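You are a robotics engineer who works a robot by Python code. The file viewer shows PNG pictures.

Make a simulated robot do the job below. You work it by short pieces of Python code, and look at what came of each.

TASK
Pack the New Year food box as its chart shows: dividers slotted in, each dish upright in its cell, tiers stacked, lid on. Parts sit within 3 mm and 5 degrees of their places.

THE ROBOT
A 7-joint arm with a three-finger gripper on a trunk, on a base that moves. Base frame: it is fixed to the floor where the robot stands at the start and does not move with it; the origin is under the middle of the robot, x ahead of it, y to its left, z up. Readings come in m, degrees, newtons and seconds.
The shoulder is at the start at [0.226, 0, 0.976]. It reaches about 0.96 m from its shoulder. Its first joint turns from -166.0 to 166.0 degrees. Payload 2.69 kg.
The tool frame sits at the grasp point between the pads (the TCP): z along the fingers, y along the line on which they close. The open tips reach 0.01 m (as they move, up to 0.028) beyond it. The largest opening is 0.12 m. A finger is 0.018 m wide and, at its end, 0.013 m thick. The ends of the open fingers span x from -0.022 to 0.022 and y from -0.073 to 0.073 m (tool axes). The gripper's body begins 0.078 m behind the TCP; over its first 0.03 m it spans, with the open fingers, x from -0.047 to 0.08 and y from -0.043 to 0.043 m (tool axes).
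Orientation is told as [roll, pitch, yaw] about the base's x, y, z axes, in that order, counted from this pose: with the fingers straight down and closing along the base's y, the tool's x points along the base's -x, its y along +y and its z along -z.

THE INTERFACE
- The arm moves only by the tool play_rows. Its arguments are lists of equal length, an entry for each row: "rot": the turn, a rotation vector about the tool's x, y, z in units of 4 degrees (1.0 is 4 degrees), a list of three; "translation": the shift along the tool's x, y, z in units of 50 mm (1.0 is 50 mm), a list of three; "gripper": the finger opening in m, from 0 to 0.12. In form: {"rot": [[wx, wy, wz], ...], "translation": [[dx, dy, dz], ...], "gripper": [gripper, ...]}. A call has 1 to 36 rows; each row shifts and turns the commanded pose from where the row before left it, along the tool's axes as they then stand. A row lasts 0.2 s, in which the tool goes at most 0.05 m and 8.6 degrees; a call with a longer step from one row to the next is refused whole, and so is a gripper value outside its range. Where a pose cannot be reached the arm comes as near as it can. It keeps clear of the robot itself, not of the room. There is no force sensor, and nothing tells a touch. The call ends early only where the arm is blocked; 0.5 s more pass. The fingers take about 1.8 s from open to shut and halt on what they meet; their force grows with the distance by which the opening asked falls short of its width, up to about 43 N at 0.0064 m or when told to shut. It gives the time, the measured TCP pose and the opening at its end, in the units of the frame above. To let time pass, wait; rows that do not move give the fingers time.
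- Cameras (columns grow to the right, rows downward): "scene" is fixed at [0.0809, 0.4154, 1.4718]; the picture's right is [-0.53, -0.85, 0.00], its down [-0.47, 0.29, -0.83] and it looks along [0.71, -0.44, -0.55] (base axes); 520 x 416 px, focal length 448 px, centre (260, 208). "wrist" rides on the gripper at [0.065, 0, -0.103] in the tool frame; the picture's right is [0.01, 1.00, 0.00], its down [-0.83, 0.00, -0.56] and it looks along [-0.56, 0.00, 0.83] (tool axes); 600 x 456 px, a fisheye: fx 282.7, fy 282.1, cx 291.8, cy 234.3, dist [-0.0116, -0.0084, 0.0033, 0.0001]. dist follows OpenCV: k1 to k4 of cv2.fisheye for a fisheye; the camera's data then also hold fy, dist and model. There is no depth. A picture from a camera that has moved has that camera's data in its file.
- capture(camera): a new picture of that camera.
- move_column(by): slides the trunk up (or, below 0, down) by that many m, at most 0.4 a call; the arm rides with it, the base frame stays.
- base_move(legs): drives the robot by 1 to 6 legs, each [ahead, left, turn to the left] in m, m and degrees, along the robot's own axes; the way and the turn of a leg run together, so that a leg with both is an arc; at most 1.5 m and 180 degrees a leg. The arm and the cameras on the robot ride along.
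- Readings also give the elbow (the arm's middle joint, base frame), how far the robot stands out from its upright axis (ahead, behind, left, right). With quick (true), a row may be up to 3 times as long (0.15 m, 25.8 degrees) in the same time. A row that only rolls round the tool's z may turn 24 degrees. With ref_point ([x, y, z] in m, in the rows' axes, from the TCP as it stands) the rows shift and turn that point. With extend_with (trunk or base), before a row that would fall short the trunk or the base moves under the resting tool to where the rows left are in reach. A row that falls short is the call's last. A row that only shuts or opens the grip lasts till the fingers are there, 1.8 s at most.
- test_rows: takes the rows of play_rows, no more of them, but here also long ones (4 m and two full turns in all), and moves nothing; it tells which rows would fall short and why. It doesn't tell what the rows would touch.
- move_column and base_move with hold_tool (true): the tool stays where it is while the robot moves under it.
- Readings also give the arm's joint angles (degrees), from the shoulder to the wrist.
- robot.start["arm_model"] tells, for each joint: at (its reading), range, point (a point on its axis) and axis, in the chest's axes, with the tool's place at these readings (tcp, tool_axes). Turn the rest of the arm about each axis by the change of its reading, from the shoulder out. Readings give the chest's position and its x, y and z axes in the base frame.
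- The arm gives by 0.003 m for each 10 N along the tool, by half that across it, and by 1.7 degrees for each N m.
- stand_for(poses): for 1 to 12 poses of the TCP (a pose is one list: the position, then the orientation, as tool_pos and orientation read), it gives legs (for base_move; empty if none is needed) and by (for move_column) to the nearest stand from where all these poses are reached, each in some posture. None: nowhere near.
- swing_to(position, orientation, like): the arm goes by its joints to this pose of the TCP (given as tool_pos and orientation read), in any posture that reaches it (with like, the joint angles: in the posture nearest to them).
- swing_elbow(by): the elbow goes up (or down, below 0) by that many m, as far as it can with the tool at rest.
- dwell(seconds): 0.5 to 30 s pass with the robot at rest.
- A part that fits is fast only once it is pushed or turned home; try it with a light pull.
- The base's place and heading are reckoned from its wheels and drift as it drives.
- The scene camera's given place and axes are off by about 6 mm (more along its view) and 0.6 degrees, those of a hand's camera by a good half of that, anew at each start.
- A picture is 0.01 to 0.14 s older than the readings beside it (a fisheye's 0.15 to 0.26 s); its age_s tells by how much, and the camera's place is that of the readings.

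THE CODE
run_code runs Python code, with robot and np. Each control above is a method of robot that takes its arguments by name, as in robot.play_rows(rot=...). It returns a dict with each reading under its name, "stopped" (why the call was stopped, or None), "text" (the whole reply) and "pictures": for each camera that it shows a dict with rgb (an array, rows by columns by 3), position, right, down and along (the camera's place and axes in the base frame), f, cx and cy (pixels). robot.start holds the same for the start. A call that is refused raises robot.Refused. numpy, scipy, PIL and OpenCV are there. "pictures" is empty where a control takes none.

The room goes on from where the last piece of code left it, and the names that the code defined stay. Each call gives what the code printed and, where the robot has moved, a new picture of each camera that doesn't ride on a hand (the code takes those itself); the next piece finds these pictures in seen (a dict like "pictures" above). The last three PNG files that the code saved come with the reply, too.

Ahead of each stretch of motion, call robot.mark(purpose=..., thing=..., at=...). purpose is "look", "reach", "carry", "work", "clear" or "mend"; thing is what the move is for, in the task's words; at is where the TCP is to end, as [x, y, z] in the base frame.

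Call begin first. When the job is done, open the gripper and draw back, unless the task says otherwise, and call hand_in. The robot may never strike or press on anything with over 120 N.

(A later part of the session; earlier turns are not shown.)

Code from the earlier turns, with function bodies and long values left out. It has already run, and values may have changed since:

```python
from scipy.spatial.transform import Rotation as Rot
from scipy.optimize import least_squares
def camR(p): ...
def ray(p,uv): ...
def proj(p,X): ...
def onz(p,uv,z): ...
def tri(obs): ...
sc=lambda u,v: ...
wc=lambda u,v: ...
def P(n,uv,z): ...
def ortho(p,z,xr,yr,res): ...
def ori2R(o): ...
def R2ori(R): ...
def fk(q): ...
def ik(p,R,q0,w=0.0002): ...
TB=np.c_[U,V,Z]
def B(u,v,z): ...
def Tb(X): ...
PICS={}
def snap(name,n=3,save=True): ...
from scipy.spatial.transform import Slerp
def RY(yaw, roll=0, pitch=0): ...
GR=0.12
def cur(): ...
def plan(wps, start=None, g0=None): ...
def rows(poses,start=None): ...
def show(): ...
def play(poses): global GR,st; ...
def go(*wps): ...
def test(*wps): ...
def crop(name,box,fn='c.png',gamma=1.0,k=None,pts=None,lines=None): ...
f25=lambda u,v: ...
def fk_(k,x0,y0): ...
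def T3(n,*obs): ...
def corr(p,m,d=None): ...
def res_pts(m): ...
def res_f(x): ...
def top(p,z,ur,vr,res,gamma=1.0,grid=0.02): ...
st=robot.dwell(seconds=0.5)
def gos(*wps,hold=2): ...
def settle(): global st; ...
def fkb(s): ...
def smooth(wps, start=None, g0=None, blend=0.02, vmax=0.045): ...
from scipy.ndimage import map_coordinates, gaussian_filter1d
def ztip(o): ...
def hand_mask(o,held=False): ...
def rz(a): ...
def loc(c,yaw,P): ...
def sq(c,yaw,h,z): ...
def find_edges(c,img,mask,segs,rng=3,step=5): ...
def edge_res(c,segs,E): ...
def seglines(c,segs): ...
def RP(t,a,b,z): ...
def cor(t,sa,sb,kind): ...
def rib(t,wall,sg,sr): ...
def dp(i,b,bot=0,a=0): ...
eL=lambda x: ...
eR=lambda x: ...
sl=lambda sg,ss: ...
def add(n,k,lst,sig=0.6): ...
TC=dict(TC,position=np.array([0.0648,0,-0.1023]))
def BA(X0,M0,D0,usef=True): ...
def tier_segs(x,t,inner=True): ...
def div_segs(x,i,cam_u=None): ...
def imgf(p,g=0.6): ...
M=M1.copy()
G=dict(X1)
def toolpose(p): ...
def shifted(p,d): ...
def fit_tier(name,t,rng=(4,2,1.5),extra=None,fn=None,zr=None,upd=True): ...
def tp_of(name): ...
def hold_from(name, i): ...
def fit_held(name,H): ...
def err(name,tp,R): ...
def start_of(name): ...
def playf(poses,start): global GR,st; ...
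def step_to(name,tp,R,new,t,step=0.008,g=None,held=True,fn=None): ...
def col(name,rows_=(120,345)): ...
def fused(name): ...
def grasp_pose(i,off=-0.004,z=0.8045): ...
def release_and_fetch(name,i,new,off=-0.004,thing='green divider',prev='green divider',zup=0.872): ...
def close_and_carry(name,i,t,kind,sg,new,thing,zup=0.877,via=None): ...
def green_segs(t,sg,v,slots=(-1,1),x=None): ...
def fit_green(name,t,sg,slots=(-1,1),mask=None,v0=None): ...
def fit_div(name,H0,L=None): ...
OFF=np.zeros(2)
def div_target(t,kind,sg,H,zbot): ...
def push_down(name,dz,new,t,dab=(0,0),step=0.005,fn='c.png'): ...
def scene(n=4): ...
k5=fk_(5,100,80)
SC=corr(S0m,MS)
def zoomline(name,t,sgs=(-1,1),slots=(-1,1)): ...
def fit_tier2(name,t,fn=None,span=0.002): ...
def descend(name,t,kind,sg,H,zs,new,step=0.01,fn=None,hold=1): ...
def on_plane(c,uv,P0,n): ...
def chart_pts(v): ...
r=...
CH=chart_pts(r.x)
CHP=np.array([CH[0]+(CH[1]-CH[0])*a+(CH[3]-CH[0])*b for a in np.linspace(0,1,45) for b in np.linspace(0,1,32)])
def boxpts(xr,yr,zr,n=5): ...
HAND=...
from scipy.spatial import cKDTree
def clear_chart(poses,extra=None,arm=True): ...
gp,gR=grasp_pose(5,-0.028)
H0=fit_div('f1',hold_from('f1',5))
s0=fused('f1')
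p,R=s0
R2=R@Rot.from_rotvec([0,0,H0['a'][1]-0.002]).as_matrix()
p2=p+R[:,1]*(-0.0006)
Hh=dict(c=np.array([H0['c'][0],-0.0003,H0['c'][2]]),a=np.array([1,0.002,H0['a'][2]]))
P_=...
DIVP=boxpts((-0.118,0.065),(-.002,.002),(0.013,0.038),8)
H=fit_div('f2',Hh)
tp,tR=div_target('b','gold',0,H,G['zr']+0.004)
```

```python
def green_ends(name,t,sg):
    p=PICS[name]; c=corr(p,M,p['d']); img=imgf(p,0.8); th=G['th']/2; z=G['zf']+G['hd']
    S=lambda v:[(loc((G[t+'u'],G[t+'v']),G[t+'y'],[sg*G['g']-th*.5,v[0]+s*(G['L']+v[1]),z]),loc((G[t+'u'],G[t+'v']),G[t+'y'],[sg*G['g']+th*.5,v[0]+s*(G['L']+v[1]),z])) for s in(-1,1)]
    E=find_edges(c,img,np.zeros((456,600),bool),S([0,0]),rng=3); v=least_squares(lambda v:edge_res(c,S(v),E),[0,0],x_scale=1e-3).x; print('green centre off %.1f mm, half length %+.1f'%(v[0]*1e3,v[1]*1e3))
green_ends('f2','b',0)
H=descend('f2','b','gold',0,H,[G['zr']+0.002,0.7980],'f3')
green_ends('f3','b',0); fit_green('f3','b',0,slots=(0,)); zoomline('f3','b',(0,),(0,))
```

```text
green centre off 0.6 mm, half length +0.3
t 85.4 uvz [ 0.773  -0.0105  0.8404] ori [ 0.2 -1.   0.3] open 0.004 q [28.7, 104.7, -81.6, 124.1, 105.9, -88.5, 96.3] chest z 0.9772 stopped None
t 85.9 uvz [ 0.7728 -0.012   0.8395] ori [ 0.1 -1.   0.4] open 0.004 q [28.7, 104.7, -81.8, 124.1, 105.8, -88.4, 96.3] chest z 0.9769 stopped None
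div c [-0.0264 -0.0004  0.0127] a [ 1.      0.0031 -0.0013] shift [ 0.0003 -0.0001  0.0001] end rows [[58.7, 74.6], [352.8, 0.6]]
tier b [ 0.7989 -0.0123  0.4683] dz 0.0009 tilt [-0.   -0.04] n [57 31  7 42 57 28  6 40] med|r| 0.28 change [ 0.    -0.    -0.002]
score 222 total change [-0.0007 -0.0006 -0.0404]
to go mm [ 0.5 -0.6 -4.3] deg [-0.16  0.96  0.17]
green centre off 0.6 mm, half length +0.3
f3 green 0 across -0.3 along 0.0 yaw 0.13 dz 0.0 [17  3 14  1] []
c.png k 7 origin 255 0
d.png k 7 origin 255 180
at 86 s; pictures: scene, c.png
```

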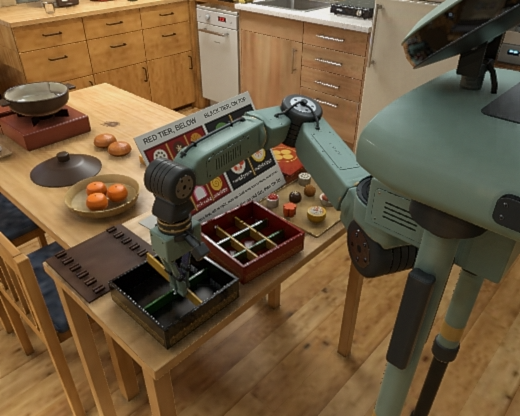

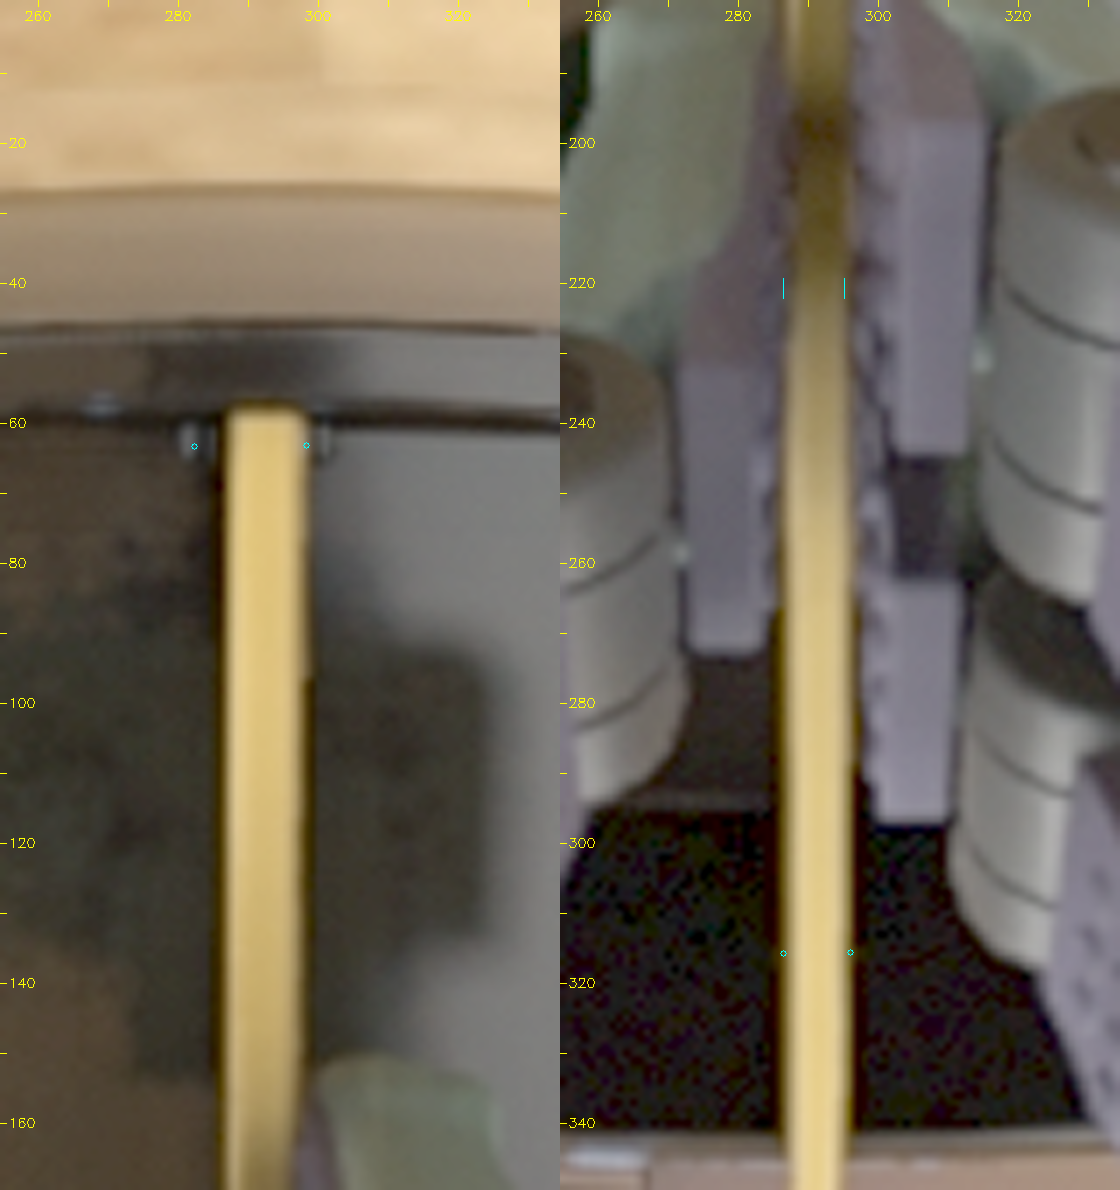

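```python
p=PICS['f3']; c=corr(p,M,p['d'])
crop('f3',(220,290,370,400),'c.png',0.6,k=8,lines=seglines(c,tier_segs(G,'b')))
S2=scene(); crop(S2,(105,235,245,350),'d.png',0.5,k=9)
```

```text
c.png k 8 origin 220 290
d.png k 9 origin 105 235
at 86 s; pictures: c.png, d.png
```

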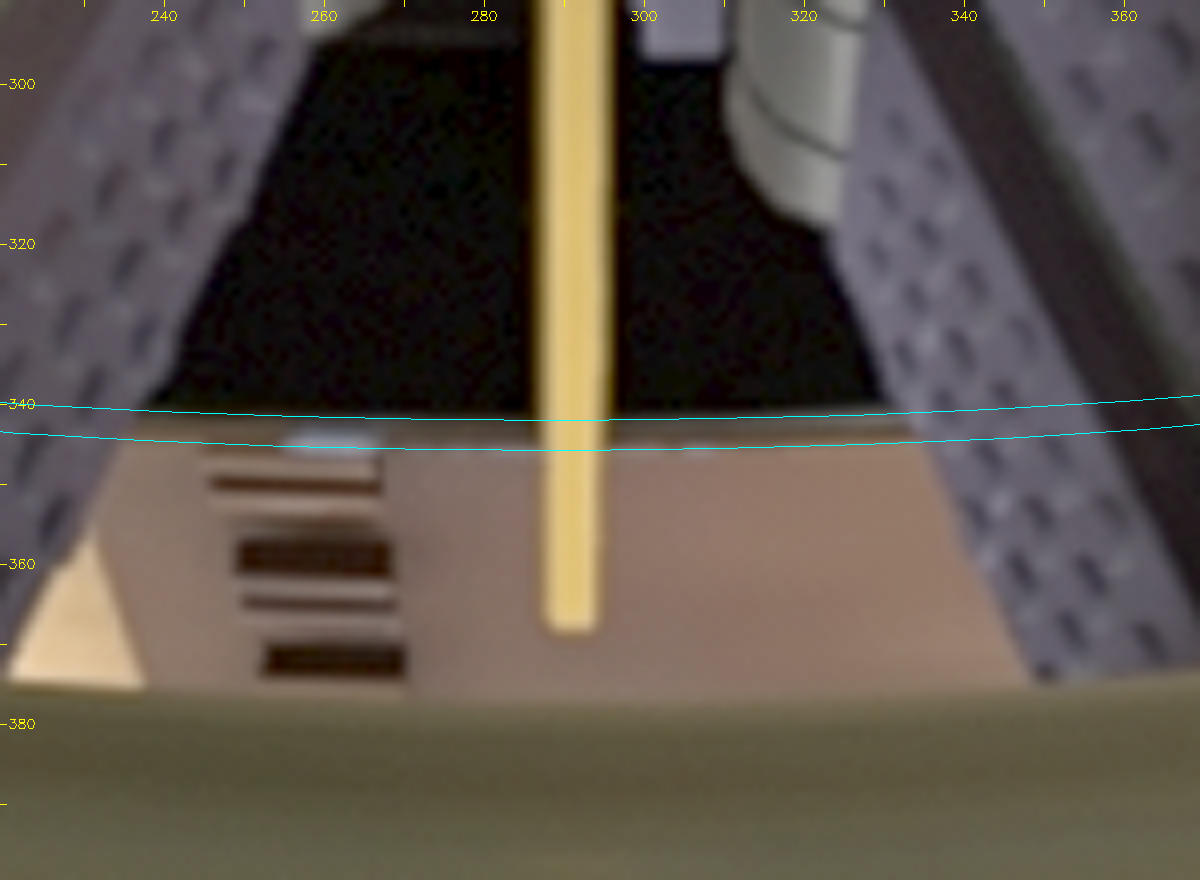

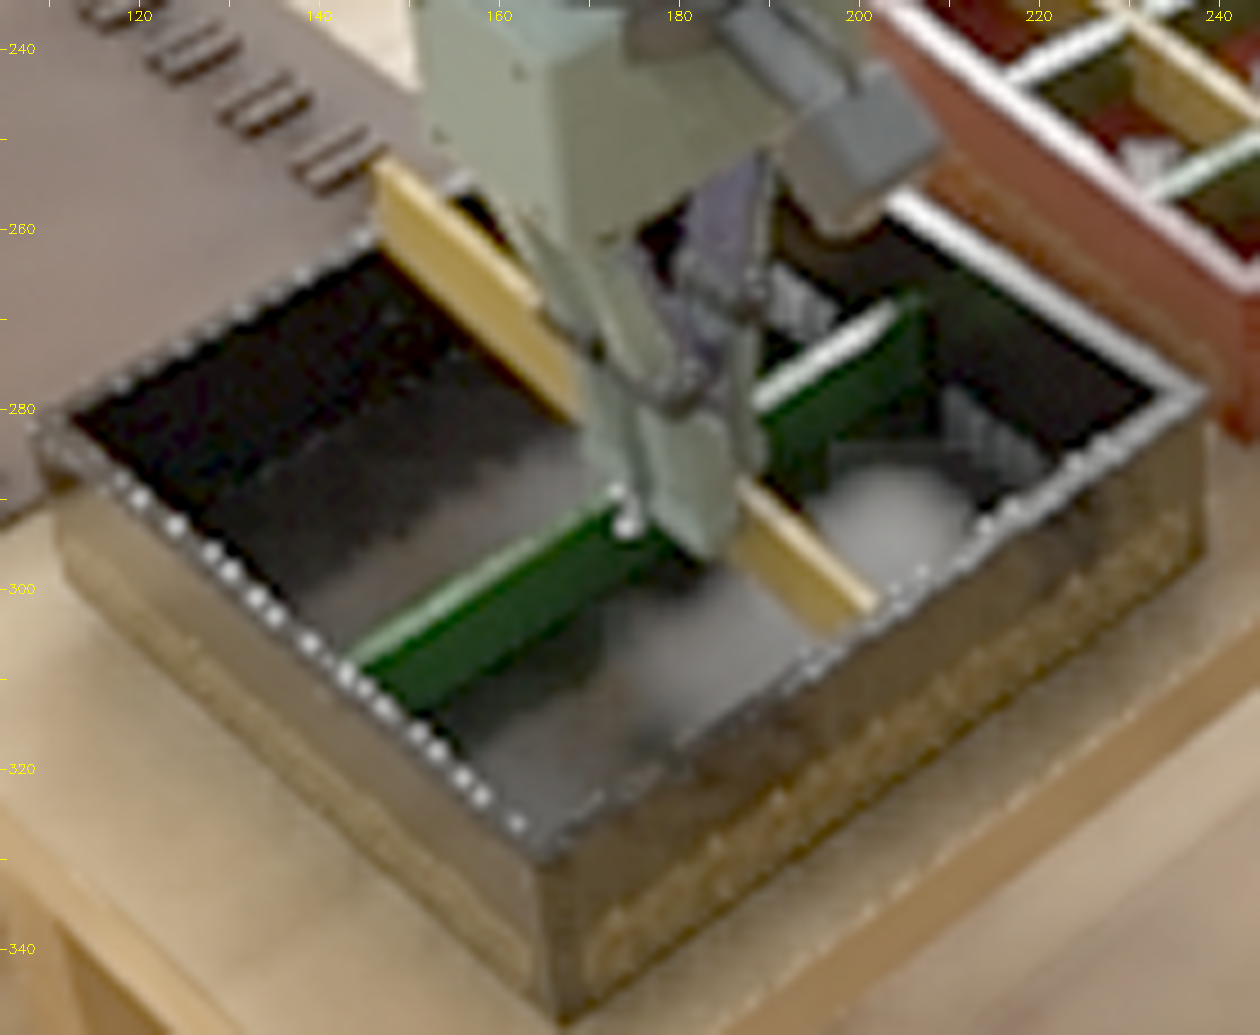

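```python
def end_rows(name,guess):
    img=imgf(PICS[name],0.8); out=[]
    for (x,y) in guess:
        pr=img[:,x-1:x+2].mean(1); g=np.linalg.norm(gaussian_filter1d(pr,0.7,axis=0,order=1),axis=1); j=y-4+np.argmax(g[y-4:y+5]); out.append(j+0.5*(g[j-1]-g[j+1])/(g[j-1]-2*g[j]+g[j+1]))
    return np.array(out)
er=end_rows('f3',[(292,59),(291,368)]); print(er)
ct=corr(TC,M); a3,R3=tp_of('f3'); L=G['L']
def hand_div(v):
    a=np.array([np.cos(v[2]),0.002,np.sin(v[2])]); dn=np.array([-np.sin(v[2]),0,np.cos(v[2])]); cc=np.array([v[0],-0.0004,v[1]])
    return cc,a,dn
def corners(v,a_,R_):
    cc,a,dn=hand_div(v); K=np.array([cc+a*L,cc-a*L,cc+a*L+dn*G['hd'],cc-a*L+dn*G['hd']])@R_.T+a_
    return (K-[G['bu'],G['bv'],0])@rz(G['by'])   # near top, far top, near bottom, far bottom in the tier's frame
for zc in (G['zr']-0.001,G['zr'],G['zr']+0.001):
    def f(v):
        cc,a,dn=hand_div(v); return np.r_[(proj(ct,[cc+a*L,cc-a*L])[:,1]-er)/0.2,(corners(v,a3,R3)[3,2]-zc)/0.0002]
    v=least_squares(f,[-0.0267,0.01,0.1],x_scale=[1e-3,1e-3,1e-2]).x; print(v[:2],np.degrees(v[2]),corners(v,a3,R3).round(4).tolist())
    cc,a,dn=hand_div(v); print(' pad point of the divider now at',cc+a*0.0267+dn*(0.02-0.0128))
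    K=loc((G['bu'],G['bv']),G['by'],corners(v,a3,R3)); print(' scene',proj(SC,K@TB.T).round(1).tolist())
print([fk_(9,105,235)(*q) for q in [(878,608),(380,163),(378,232)]], G['h']-G['w'])
```

```text
[ 58.6581 368.1178]
[-0.0262  0.0053] 3.6288128547428555 [[-0.0911, 0.0007, 0.8276], [0.0895, 0.0, 0.8423], [-0.0891, 0.0008, 0.8027], [0.0915, 0.0001, 0.8174]]
 pad point of the divider now at [-0.0001 -0.0003  0.0142]
 scene [[202.7, 298.8], [148.1, 253.0], [202.8, 307.1], [149.0, 261.2]]
[-0.0253  0.0104] 7.406341745434013 [[-0.0913, 0.0008, 0.8165], [0.0879, 0.0, 0.8431], [-0.0876, 0.0008, 0.7918], [0.0916, 0.0001, 0.8184]]
 pad point of the divider now at [ 0.0003 -0.0003  0.021 ]
 scene [[203.1, 302.8], [148.4, 253.0], [202.7, 310.6], [148.9, 260.9]]
[-0.0244  0.0137] 10.037183702669617 [[-0.0914, 0.0008, 0.8091], [0.0864, 0.0, 0.8439], [-0.0866, 0.0009, 0.7846], [0.0912, 0.0001, 0.8194]]
 pad point of the divider now at [ 0.0006 -0.0003  0.0254]
 scene [[203.4, 305.5], [148.8, 253.0], [202.6, 312.8], [148.9, 260.6]]
[(202.11111111111111, 302.1111111111111), (146.77777777777777, 252.66666666666666), (146.55555555555554, 260.3333333333333)] 0.09165194568713458
at 86 s; pictures: none, as the robot has not moved
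```

```python
def f(v):
    cc,a,dn=hand_div(v); pp=cc+a*0.0267+dn*(0.02-0.0128)
    return np.r_[(proj(ct,[cc+a*L,cc-a*L])[:,1]-er)/0.2,(corners(v,a3,R3)[3,2]-G['zr'])/0.0005,(pp[2]-0.02)/0.001]
vh=least_squares(f,[-0.0267,0.01,0.1],x_scale=[1e-3,1e-3,1e-2]).x; print(vh[:2],np.degrees(vh[2]))
def tilt_target(vh,tilt,zfar,da=0.,db=0.):
    # tool pose with the divider's near end lower by 'tilt' degrees and its far lower corner at zfar
    cc,a,dn=hand_div(vh); Rn=ori2R([0,0,G['by']])@Rot.from_rotvec([0,0,-0.002]).as_matrix()
    R=Rn@Rot.from_rotvec([0,vh[2]-np.radians(tilt),0]).as_matrix()
    mid=R@(cc+dn*G['hd']); far=R@(cc-a*L+dn*G['hd']); c=loc((G['bu'],G['bv']),G['by'],[da,db,0])
    return np.r_[c[:2]-mid[:2],zfar-far[2]],R
tp,R=tilt_target(vh,2.0,G['zr']+0.002,0.0,0.0003); print(corners(vh,tp,R).round(4).tolist(),R2ori(R))
cp_,cR=div_target('b','gold',0,dict(c=np.array([-0.0267,-0.0003,0.0125]),a=np.array([1,0.0011,-0.0013])),0.798)
s0=(TB@np.r_[a3[:2]+[0.0003,-0.0003],cp_[2]],TB@cR)
robot.mark(purpose='mend',thing='gold divider',at=(TB@tp).tolist())
P_=plan([(s0[0]+[0,0,0.008],s0[1],0,0.005)],s0)
mid=Slerp([0,1],Rot.from_matrix([s0[1],TB@R]))(0.5).as_matrix()
P_+=[((P_[-1][0]+TB@tp)/2,mid,0),(TB@tp,TB@R,0)]
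playf(P_,s0); settle(); snap('f4',n=2,save=False)['held']=True
fit_tier2('f4','b',fn='c.png'); er4=end_rows('f4',[(292,59),(291,368)]); print(er4); print(corners(vh,*tp_of('f4')).round(4).tolist())
S2=scene(); crop(S2,(105,235,245,350),'d.png',0.5,k=9,pts=proj(SC,loc((G['bu'],G['bv']),G['by'],corners(vh,*tp_of('f4')))@TB.T))
```

```text
[-0.0254  0.0097] 6.91915891452078
[[-0.0914, 0.0003, 0.8391], [0.0897, 0.0003, 0.8454], [-0.0905, 0.0003, 0.8141], [0.0905, 0.0003, 0.8204]] [0.     4.9192 0.5829]
t 87.2 uvz [ 0.7755 -0.0088  0.8535] ori [0.  4.9 0.4] open 0.004 q [28.0, 103.5, -80.3, 119.3, 111.4, -91.4, 92.7] chest z 0.9769 stopped None
t 87.7 uvz [ 0.7758 -0.0088  0.8537] ori [0.1 5.  0.4] open 0.004 q [28.0, 103.5, -80.3, 119.2, 111.5, -91.4, 92.6] chest z 0.9769 stopped None
tier b [ 0.795  -0.013   0.5973] dz -0.0002 tilt [-0.01 -0.  ] n [57 33  7 44 57 30  3 42] med|r| 0.24 change [-0.  0. -0.]
c.png k 3 origin 60 0
score 242 total change [-0.0039 -0.0007  0.129 ]
[ 58.1097 369.8929]
[[-0.0854, 0.0026, 0.8383], [0.0957, 0.0018, 0.8441], [-0.0846, 0.0027, 0.8134], [0.0965, 0.0018, 0.8192]]
d.png k 9 origin 105 235
at 88 s; pictures: scene, c.png, d.png
```

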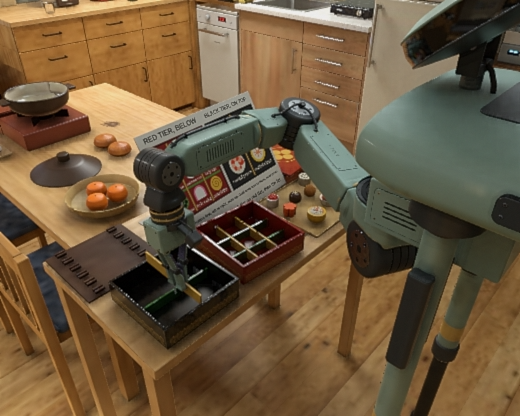

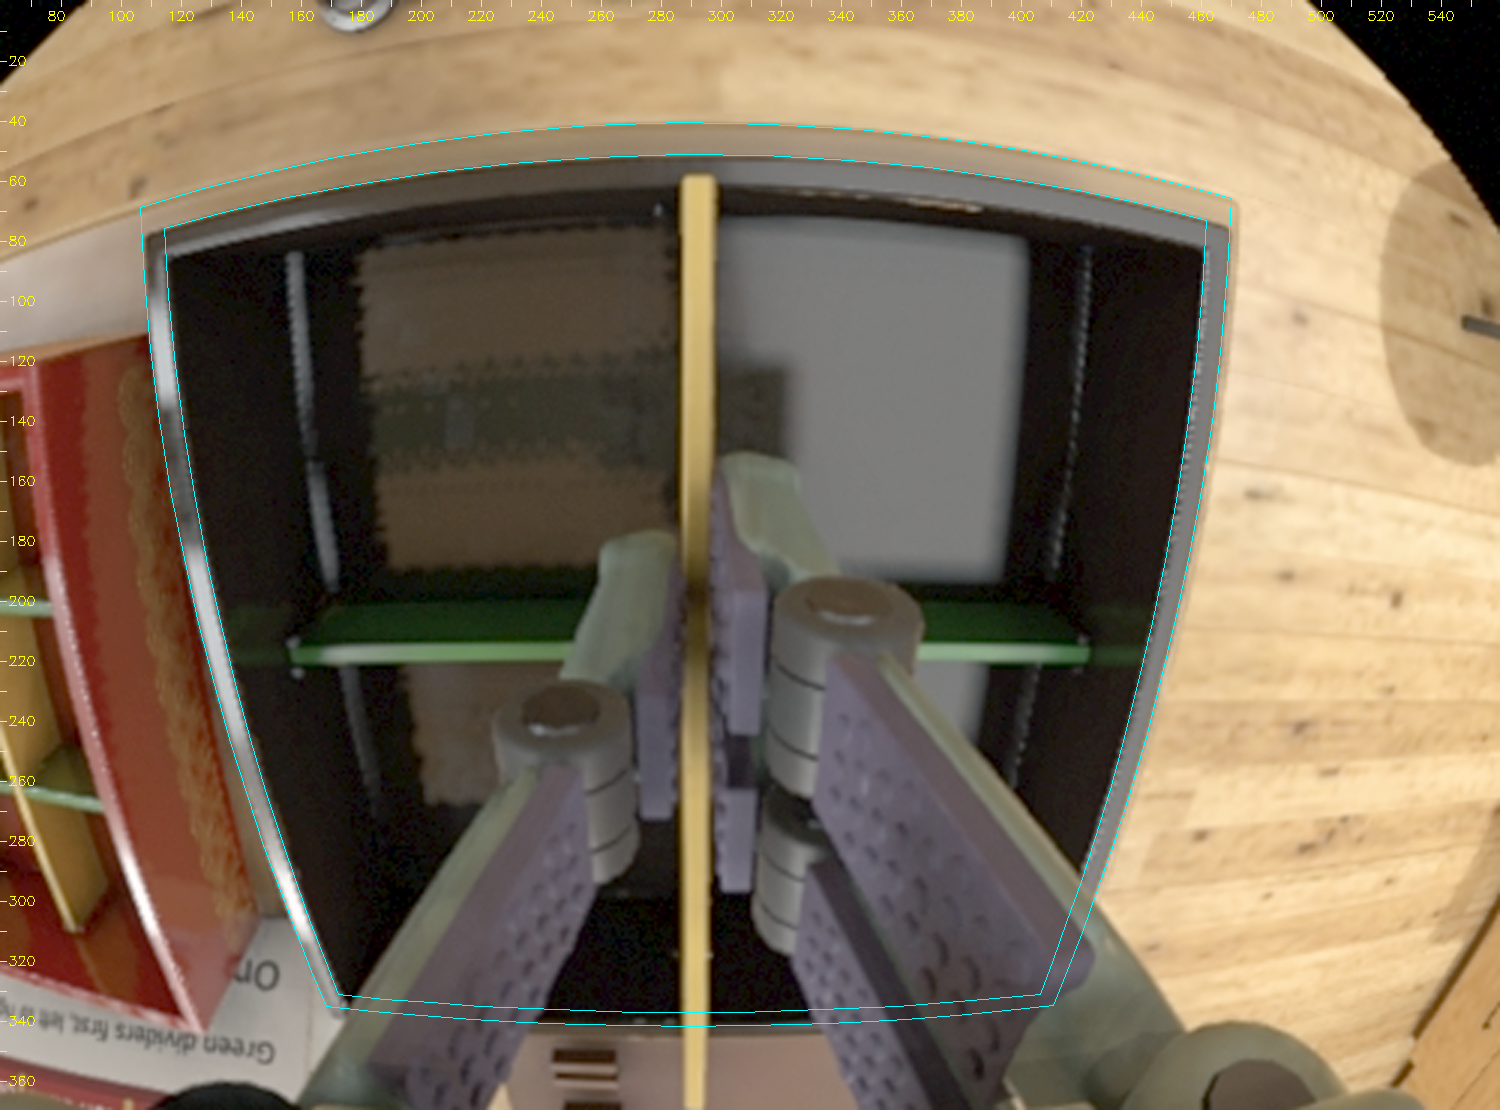

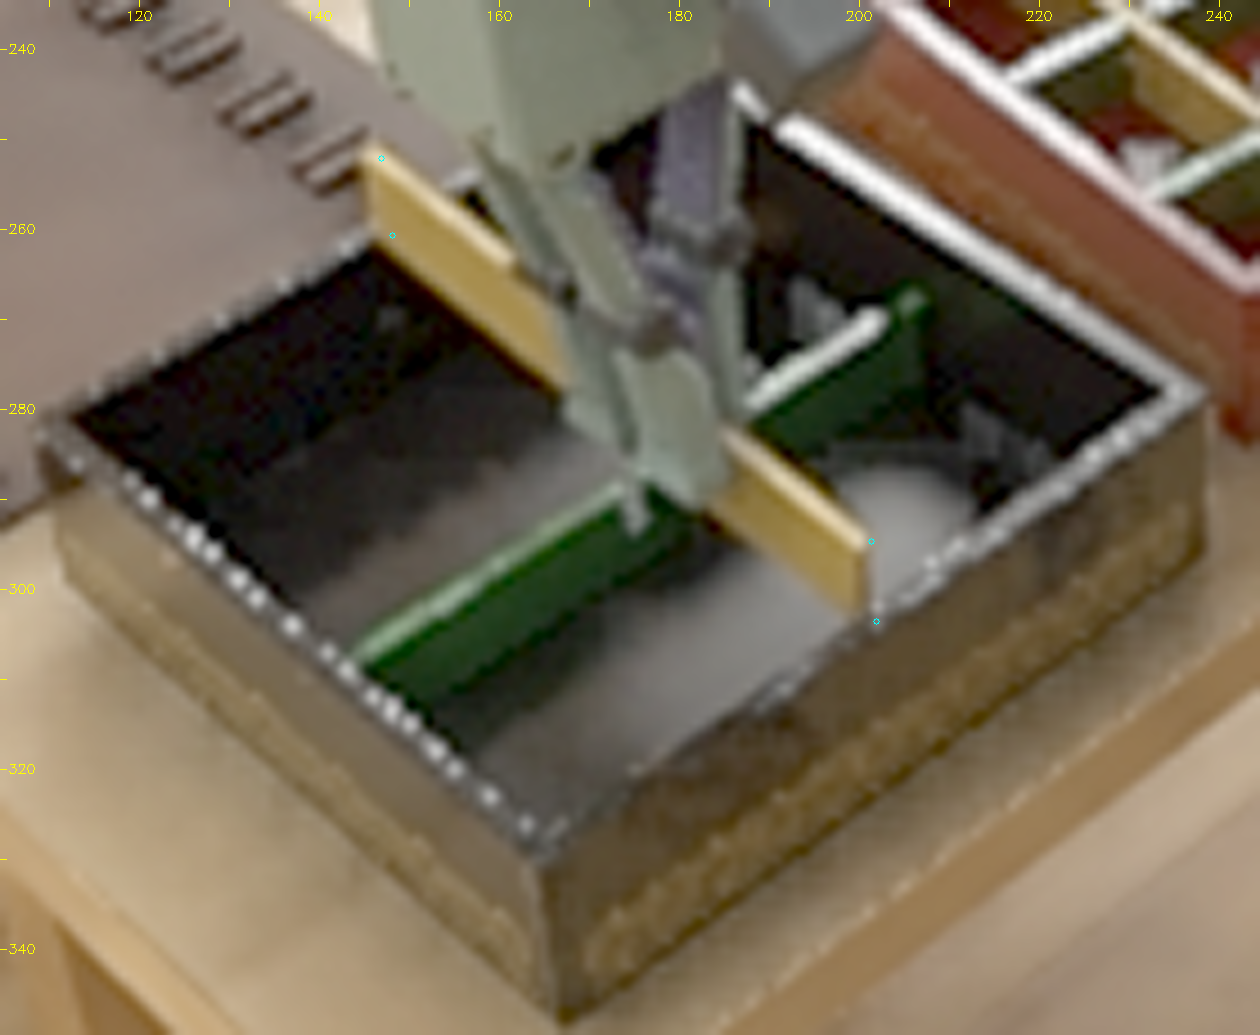

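```python
G['bu'],G['bv'],G['by']=0.8005,-0.0122,0.5
fit_tier('f4','b',rng=(2.9,2,1.5),fn='c.png'); a4,R4=tp_of('f4')
def f(v):
    cc,a,dn=hand_div(v); pp=cc+a*0.0267+dn*(0.02-0.0128)
    return np.r_[(proj(ct,[cc+a*L,cc-a*L])[:,1]-er4)/0.2,(pp[2]-0.02)/0.001]
vh=least_squares(f,vh,x_scale=[1e-3,1e-3,1e-2]).x; print(vh[:2],np.degrees(vh[2])); print(corners(vh,a4,R4).round(4).tolist())
green_ends('f4','b',0); fit_green('f4','b',0,slots=(0,))
p=PICS['f4']; c=corr(p,M,p['d']); K=loc((G['bu'],G['bv']),G['by'],corners(vh,a4,R4))
crop('f4',(260,40,325,85),'d.png',0.5,k=14,lines=seglines(c,tier_segs(G,'b')),pts=proj(c,K@TB.T))
crop('f4',(260,310,325,380),'e.png',0.5,k=12,lines=seglines(c,tier_segs(G,'b')),pts=proj(c,K@TB.T))
```

```text
tier b [ 0.8005 -0.0129  0.6719] dz -0.0002 tilt [-0.01 -0.02] n [57 30  7 42 57 28  7 39] med|r| 0.26 change [ 0.     -0.0007  0.1719]
c.png k 3 origin 60 0
[-0.025   0.0093] 7.740549774433705
[[-0.0912, 0.0027, 0.8376], [0.0898, 0.0016, 0.846], [-0.0901, 0.0028, 0.8126], [0.0909, 0.0017, 0.8211]]
green centre off 0.5 mm, half length +0.3
f4 green 0 across -0.4 along 0.0 yaw 0.15 dz 0.0 [16  1 14] []
d.png k 14 origin 260 40
e.png k 12 origin 260 310
at 88 s; pictures: c.png, d.png, e.png
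```

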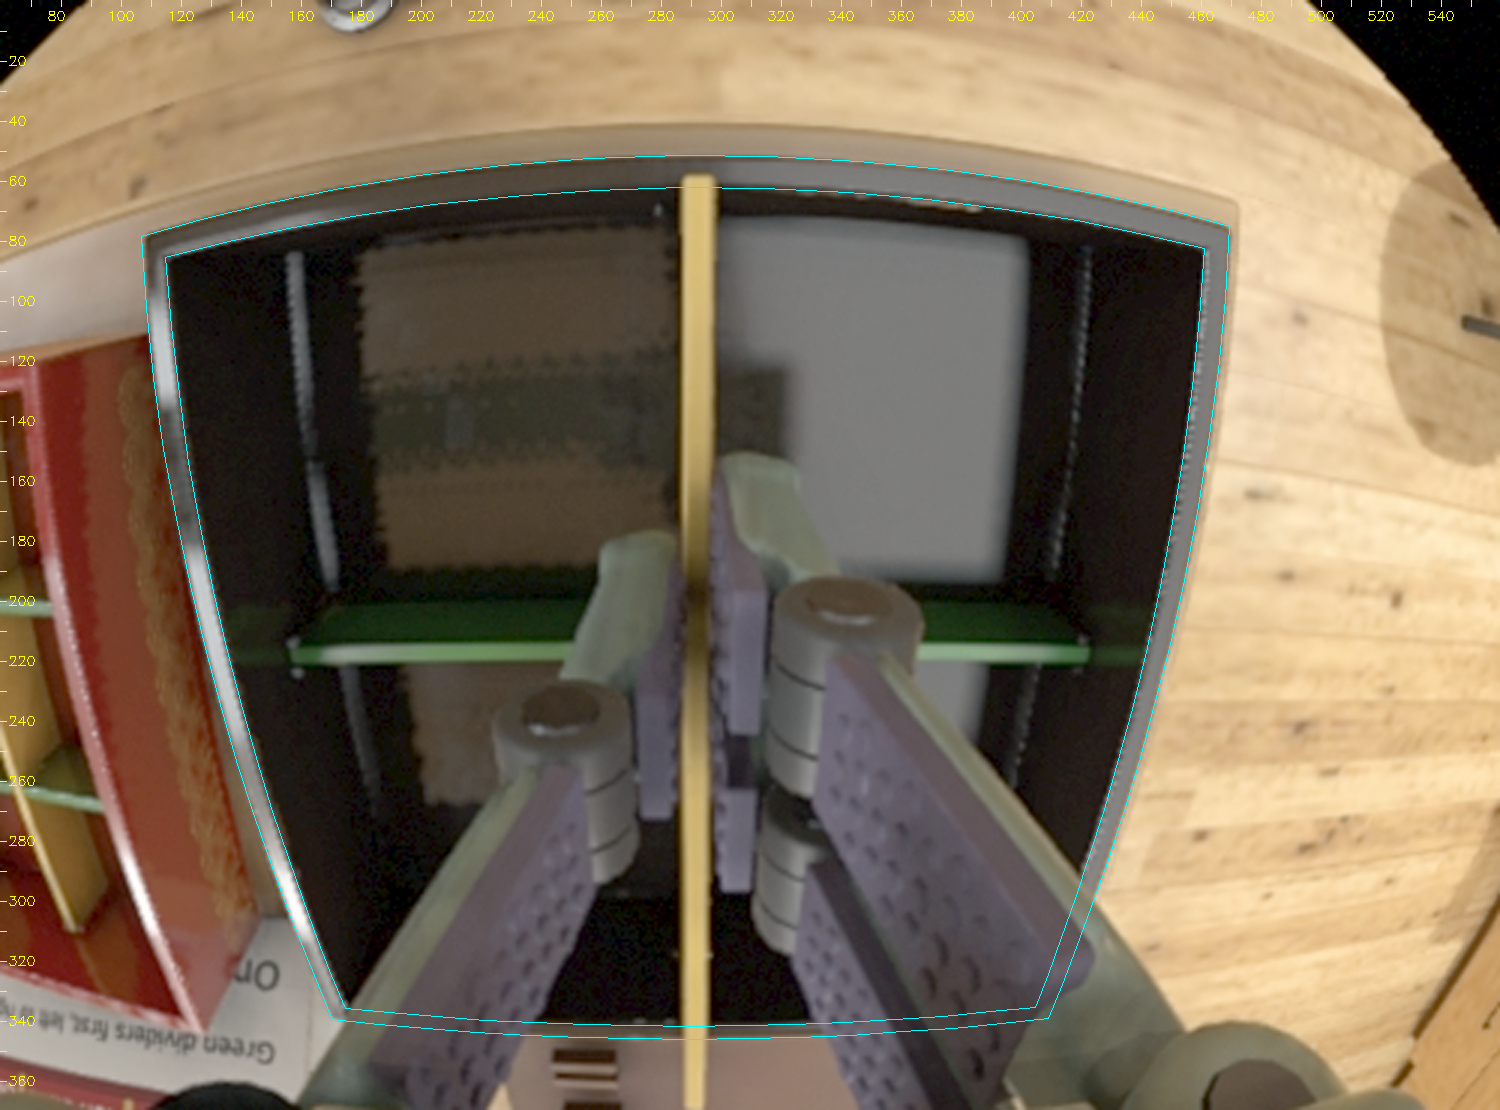

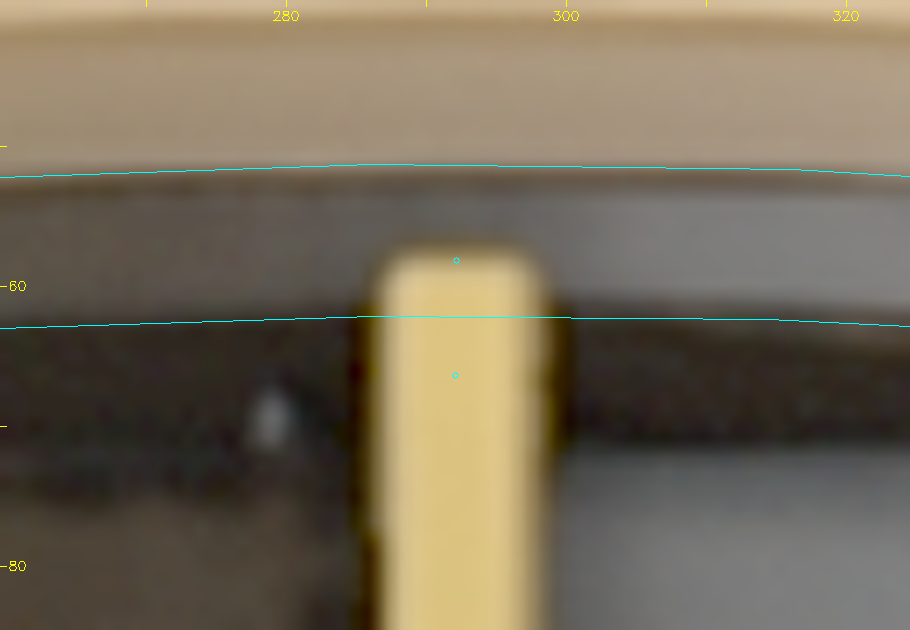

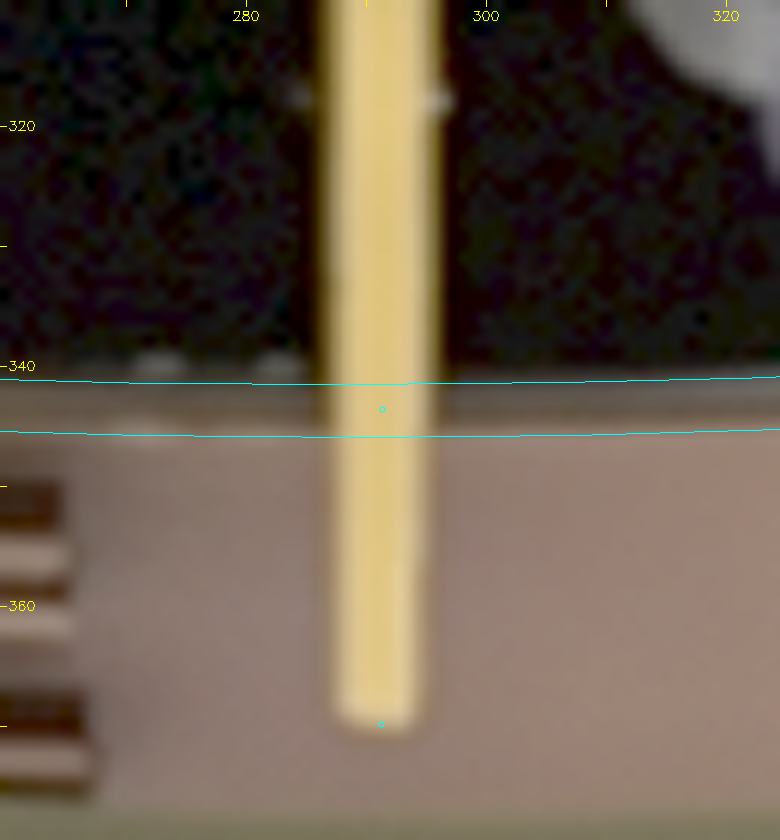

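```python
s0=start_of('f4')
T=[tilt_target(vh,2.7,0.8212,-0.0011,0.0004),tilt_target(vh,2.7,0.8212,-0.0011,0.0004),tilt_target(vh,1.6,0.8175,-0.0011,0.0004),tilt_target(vh,0.5,0.8135,-0.0011,0.0004),tilt_target(vh,0.3,0.811,-0.0009,0.0004)]
playf([(TB@a,TB@R,0) for a,R in T],s0); settle(); snap('f5',n=2,save=False)['held']=True
def after(name):
    global vh
    fit_tier(name,'b',rng=(2.9,2,1.5),fn='c.png'); a_,R_=tp_of(name); e=end_rows(name,[(292,59),(291,369)]); print('end rows',e)
    print(corners(vh,a_,R_).round(4).tolist()); green_ends(name,'b',0); fit_green(name,'b',0,slots=(0,))
    crop(scene(),(105,235,245,350),'d.png',0.5,k=9)
G['bu']-=0.0004
after('f5')
```

```text
t 89.1 uvz [ 0.7768 -0.0146  0.8489] ori [0.1 7.4 0.8] open 0.004 q [28.3, 102.2, -80.9, 118.4, 112.4, -92.0, 91.0] chest z 0.9769 stopped None
t 89.6 uvz [ 0.7769 -0.0147  0.8489] ori [0.1 7.4 0.8] open 0.004 q [28.4, 102.2, -80.9, 118.4, 112.3, -92.0, 91.0] chest z 0.9769 stopped None
tier b [ 0.8005 -0.0117  0.6758] dz -0.0011 tilt [-0.02  0.01] n [57 31  9 43 56 29  8 40] med|r| 0.30 change [0.0004 0.0013 0.0039]
c.png k 3 origin 60 0
end rows [ 58.0999 369.8991]
[[-0.0914, -0.0015, 0.8344], [0.0898, -0.0015, 0.8358], [-0.0912, -0.0015, 0.8094], [0.09, -0.0015, 0.8109]]
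green centre off 0.5 mm, half length +0.4
f5 green 0 across -0.3 along 0.0 yaw 0.15 dz 0.0 [13  1 12] []
d.png k 9 origin 105 235
at 90 s; pictures: scene, c.png, d.png
```

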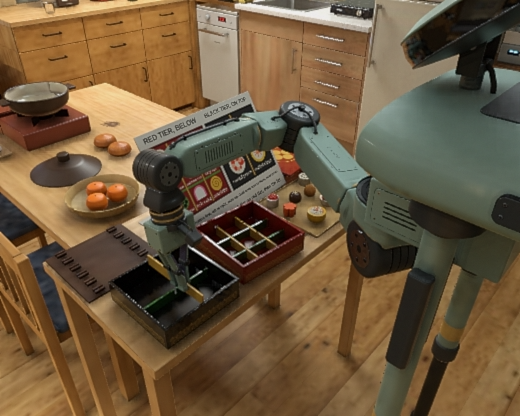

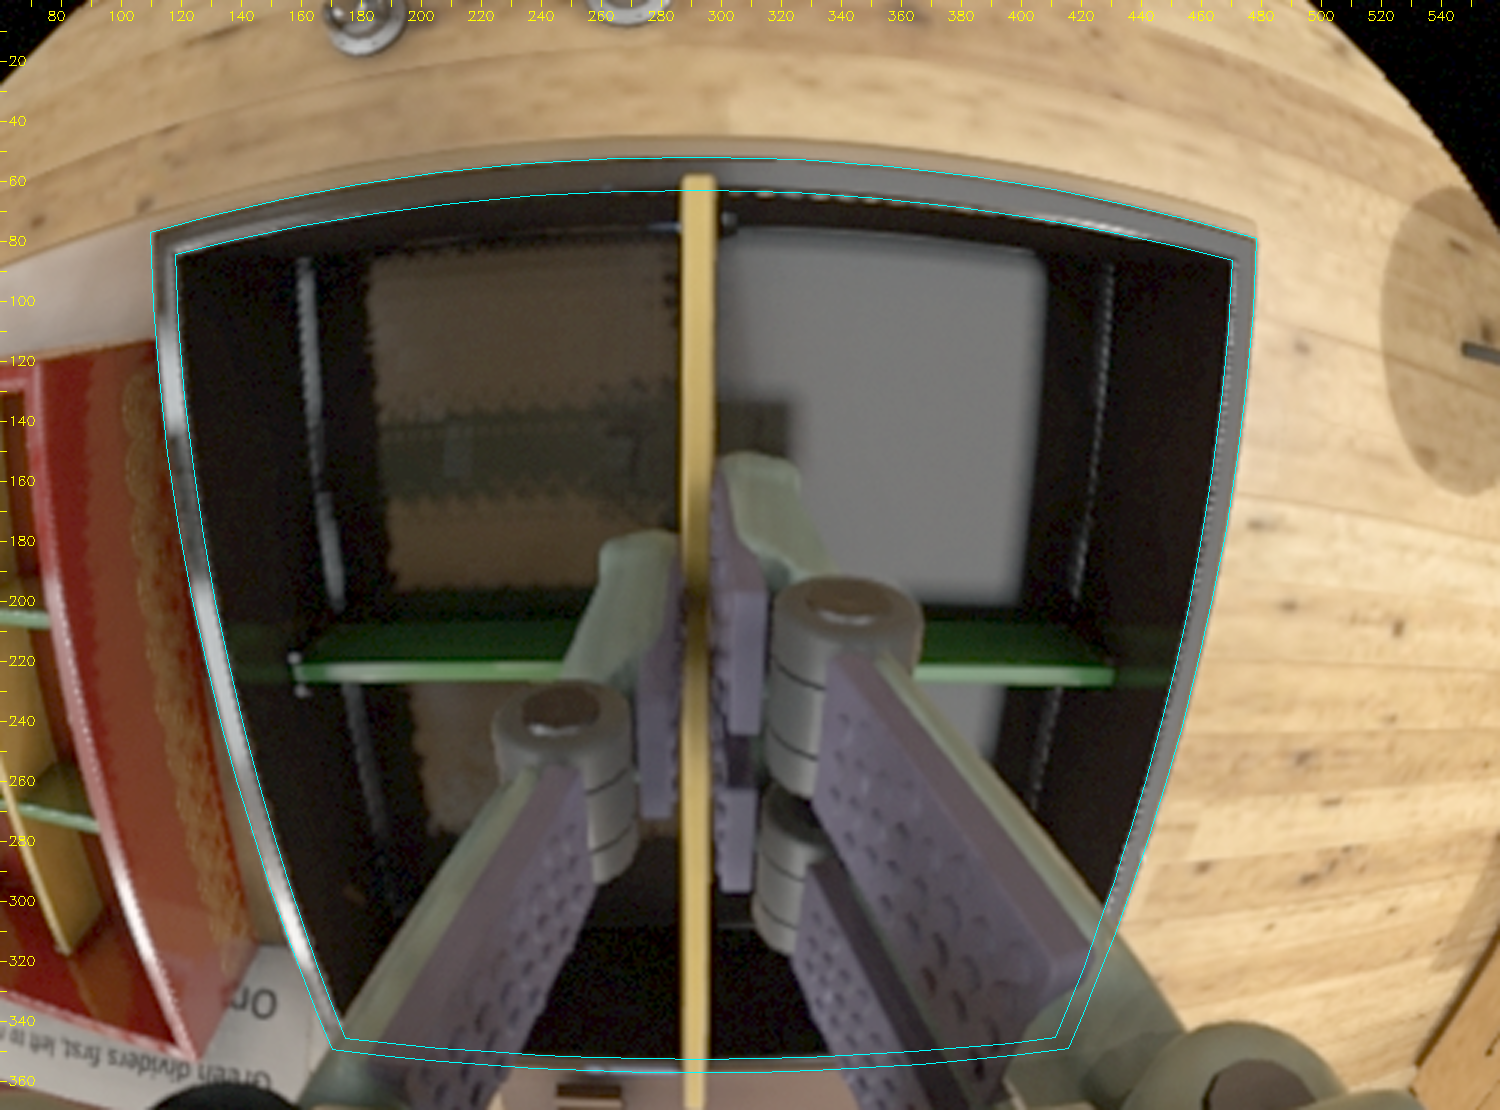

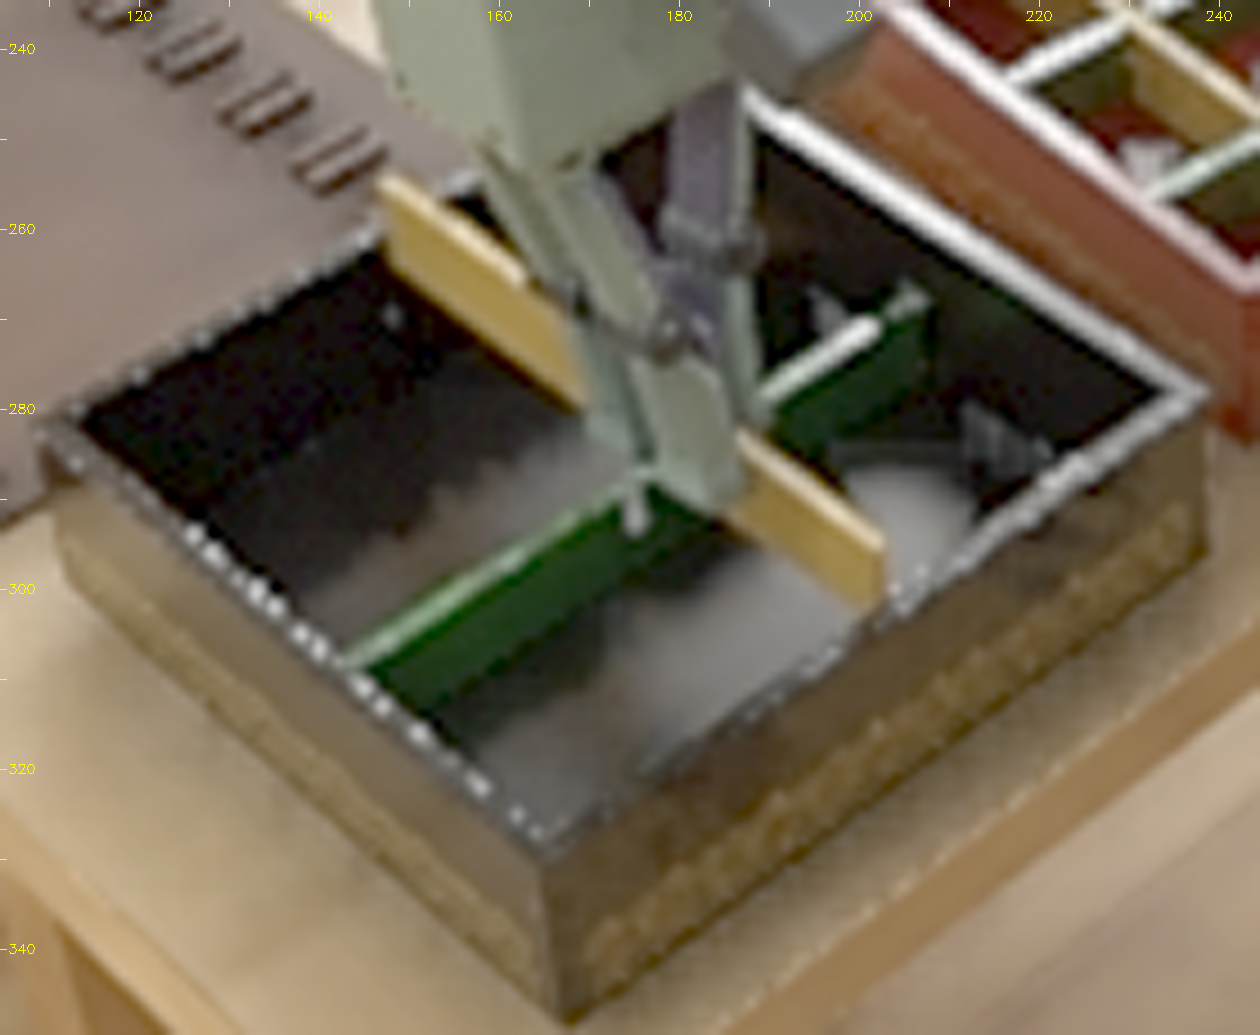

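```python
robot.mark(purpose='carry',thing='gold divider',at=(TB@tilt_target(vh,0,0.769)[0]).tolist())
s0=start_of('f5')
T=[tilt_target(vh,0.1,0.806,-0.0003,0.0003),tilt_target(vh,0.0,0.7985,-0.0003,0.0003)]
playf([(TB@a,TB@R,0) for a,R in T],s0); settle(); snap('f6',n=2,save=False)['held']=True
after('f6'); zoomline('f6','b',(0,),(0,))
```

```text
t 90.4 uvz [ 0.776  -0.0122  0.8371] ori [-0.3  7.7  0.7] open 0.004 q [27.7, 101.3, -82.3, 118.1, 111.3, -91.5, 91.0] chest z 0.9769 stopped None
t 90.9 uvz [ 0.7759 -0.0121  0.8372] ori [0.  8.1 0.8] open 0.004 q [27.9, 101.1, -82.2, 118.1, 111.5, -91.5, 90.9] chest z 0.9769 stopped None
tier b [ 0.7993 -0.0123  0.7505] dz -0.0001 tilt [-0.02  0.02] n [57 32  0 45 57 30  0 42] med|r| 0.30 change [-0.0012 -0.0007  0.0747]
c.png k 3 origin 60 0
end rows [ 58.0929 369.3263]
[[-0.0908, 0.0007, 0.8238], [0.0904, 0.0007, 0.823], [-0.0909, 0.0008, 0.7988], [0.0903, 0.0008, 0.7981]]
green centre off 0.6 mm, half length +0.3
f6 green 0 across -0.4 along -0.0 yaw 0.17 dz -0.0 [14  1 13] []
d.png k 9 origin 105 235
c.png k 7 origin 255 0
d.png k 7 origin 255 180
at 91 s; pictures: scene, c.png
```

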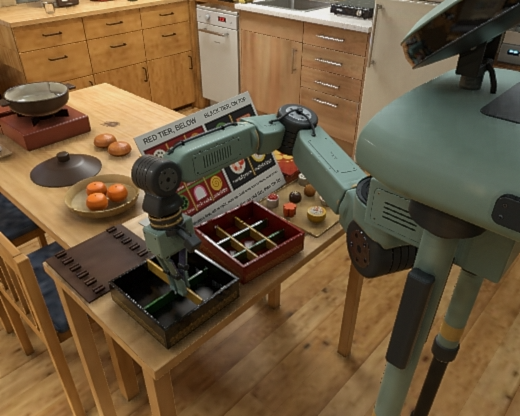

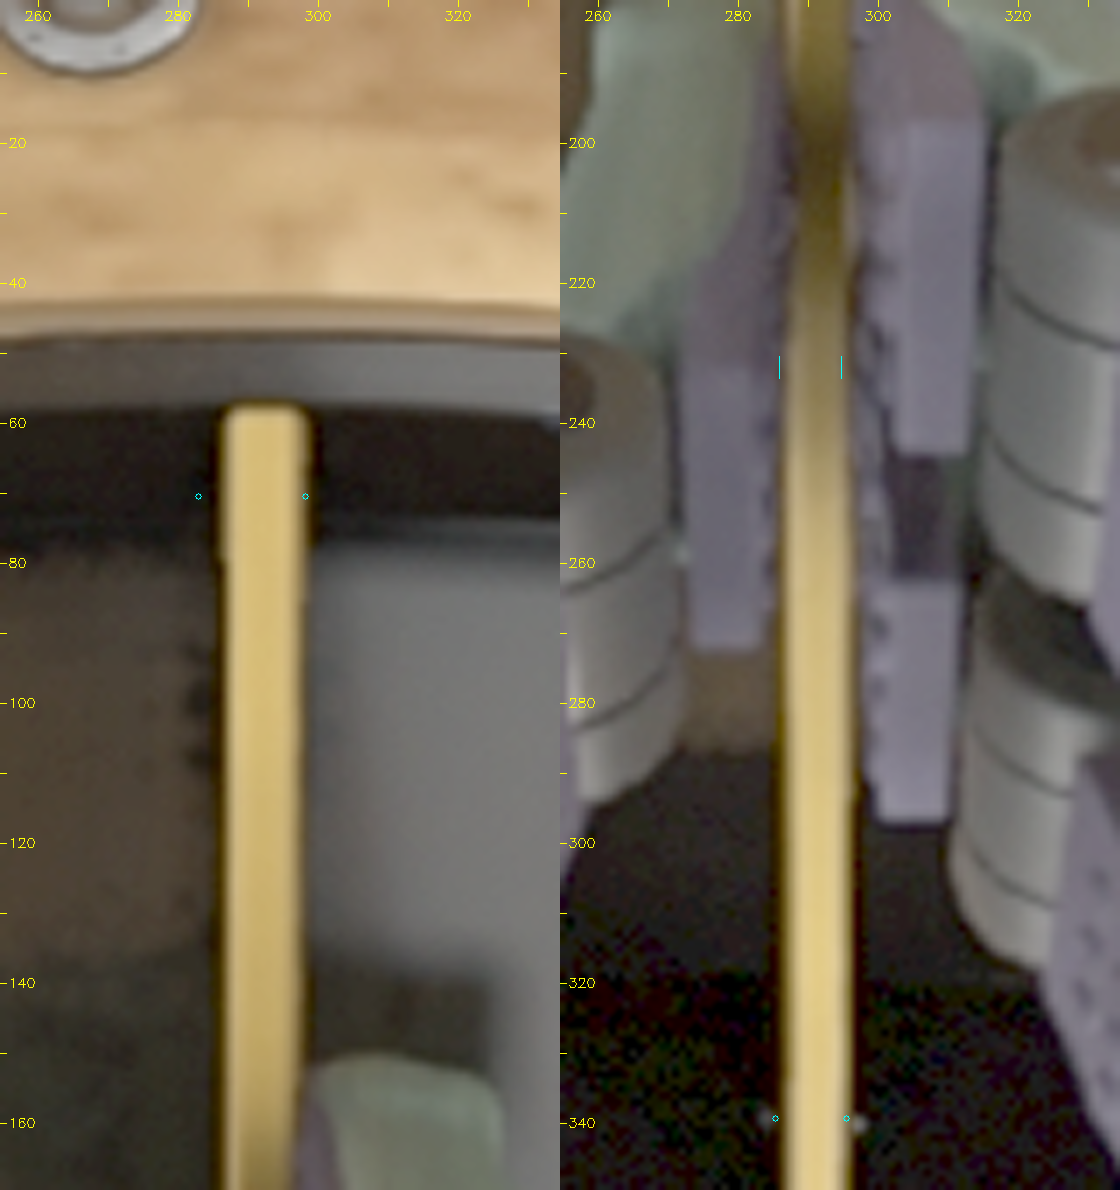

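```python
s0=start_of('f6')
T=[tilt_target(vh,0.0,z,-0.0003,0.0005) for z in (0.7955,0.790,0.785,0.780,0.7745,0.7690)]
playf([(TB@a,TB@R,0) for a,R in T],s0); settle(); snap('f7',n=2,save=False)['held']=True
after('f7')
```

```text
t 92.3 uvz [ 0.7758 -0.0101  0.8091] ori [-0.4  7.7  0.7] open 0.004 q [27.6, 100.6, -85.4, 119.0, 109.2, -89.1, 91.1] chest z 0.9711 stopped None
t 92.8 uvz [ 0.7758 -0.0102  0.8091] ori [-0.4  7.7  0.6] open 0.004 q [27.6, 100.5, -85.3, 119.0, 109.2, -89.1, 91.1] chest z 0.971 stopped None
tier b [ 0.7999 -0.0125  0.5811] dz 0.0007 tilt [-0.02 -0.01] n [58 33  0 45 58 31  0 42] med|r| 0.34 change [ 0.0006 -0.0002 -0.1694]
c.png k 3 origin 60 0
end rows [ 58.7106 369.8653]
[[-0.0912, 0.0006, 0.7951], [0.09, 0.001, 0.7953], [-0.0912, 0.0005, 0.7701], [0.09, 0.0009, 0.7704]]
green centre off 0.8 mm, half length +0.3
f7 green 0 across -0.1 along -0.0 yaw 0.12 dz -0.0 [15  0 13] []
d.png k 9 origin 105 235
at 93 s; pictures: scene, c.png, d.png
```

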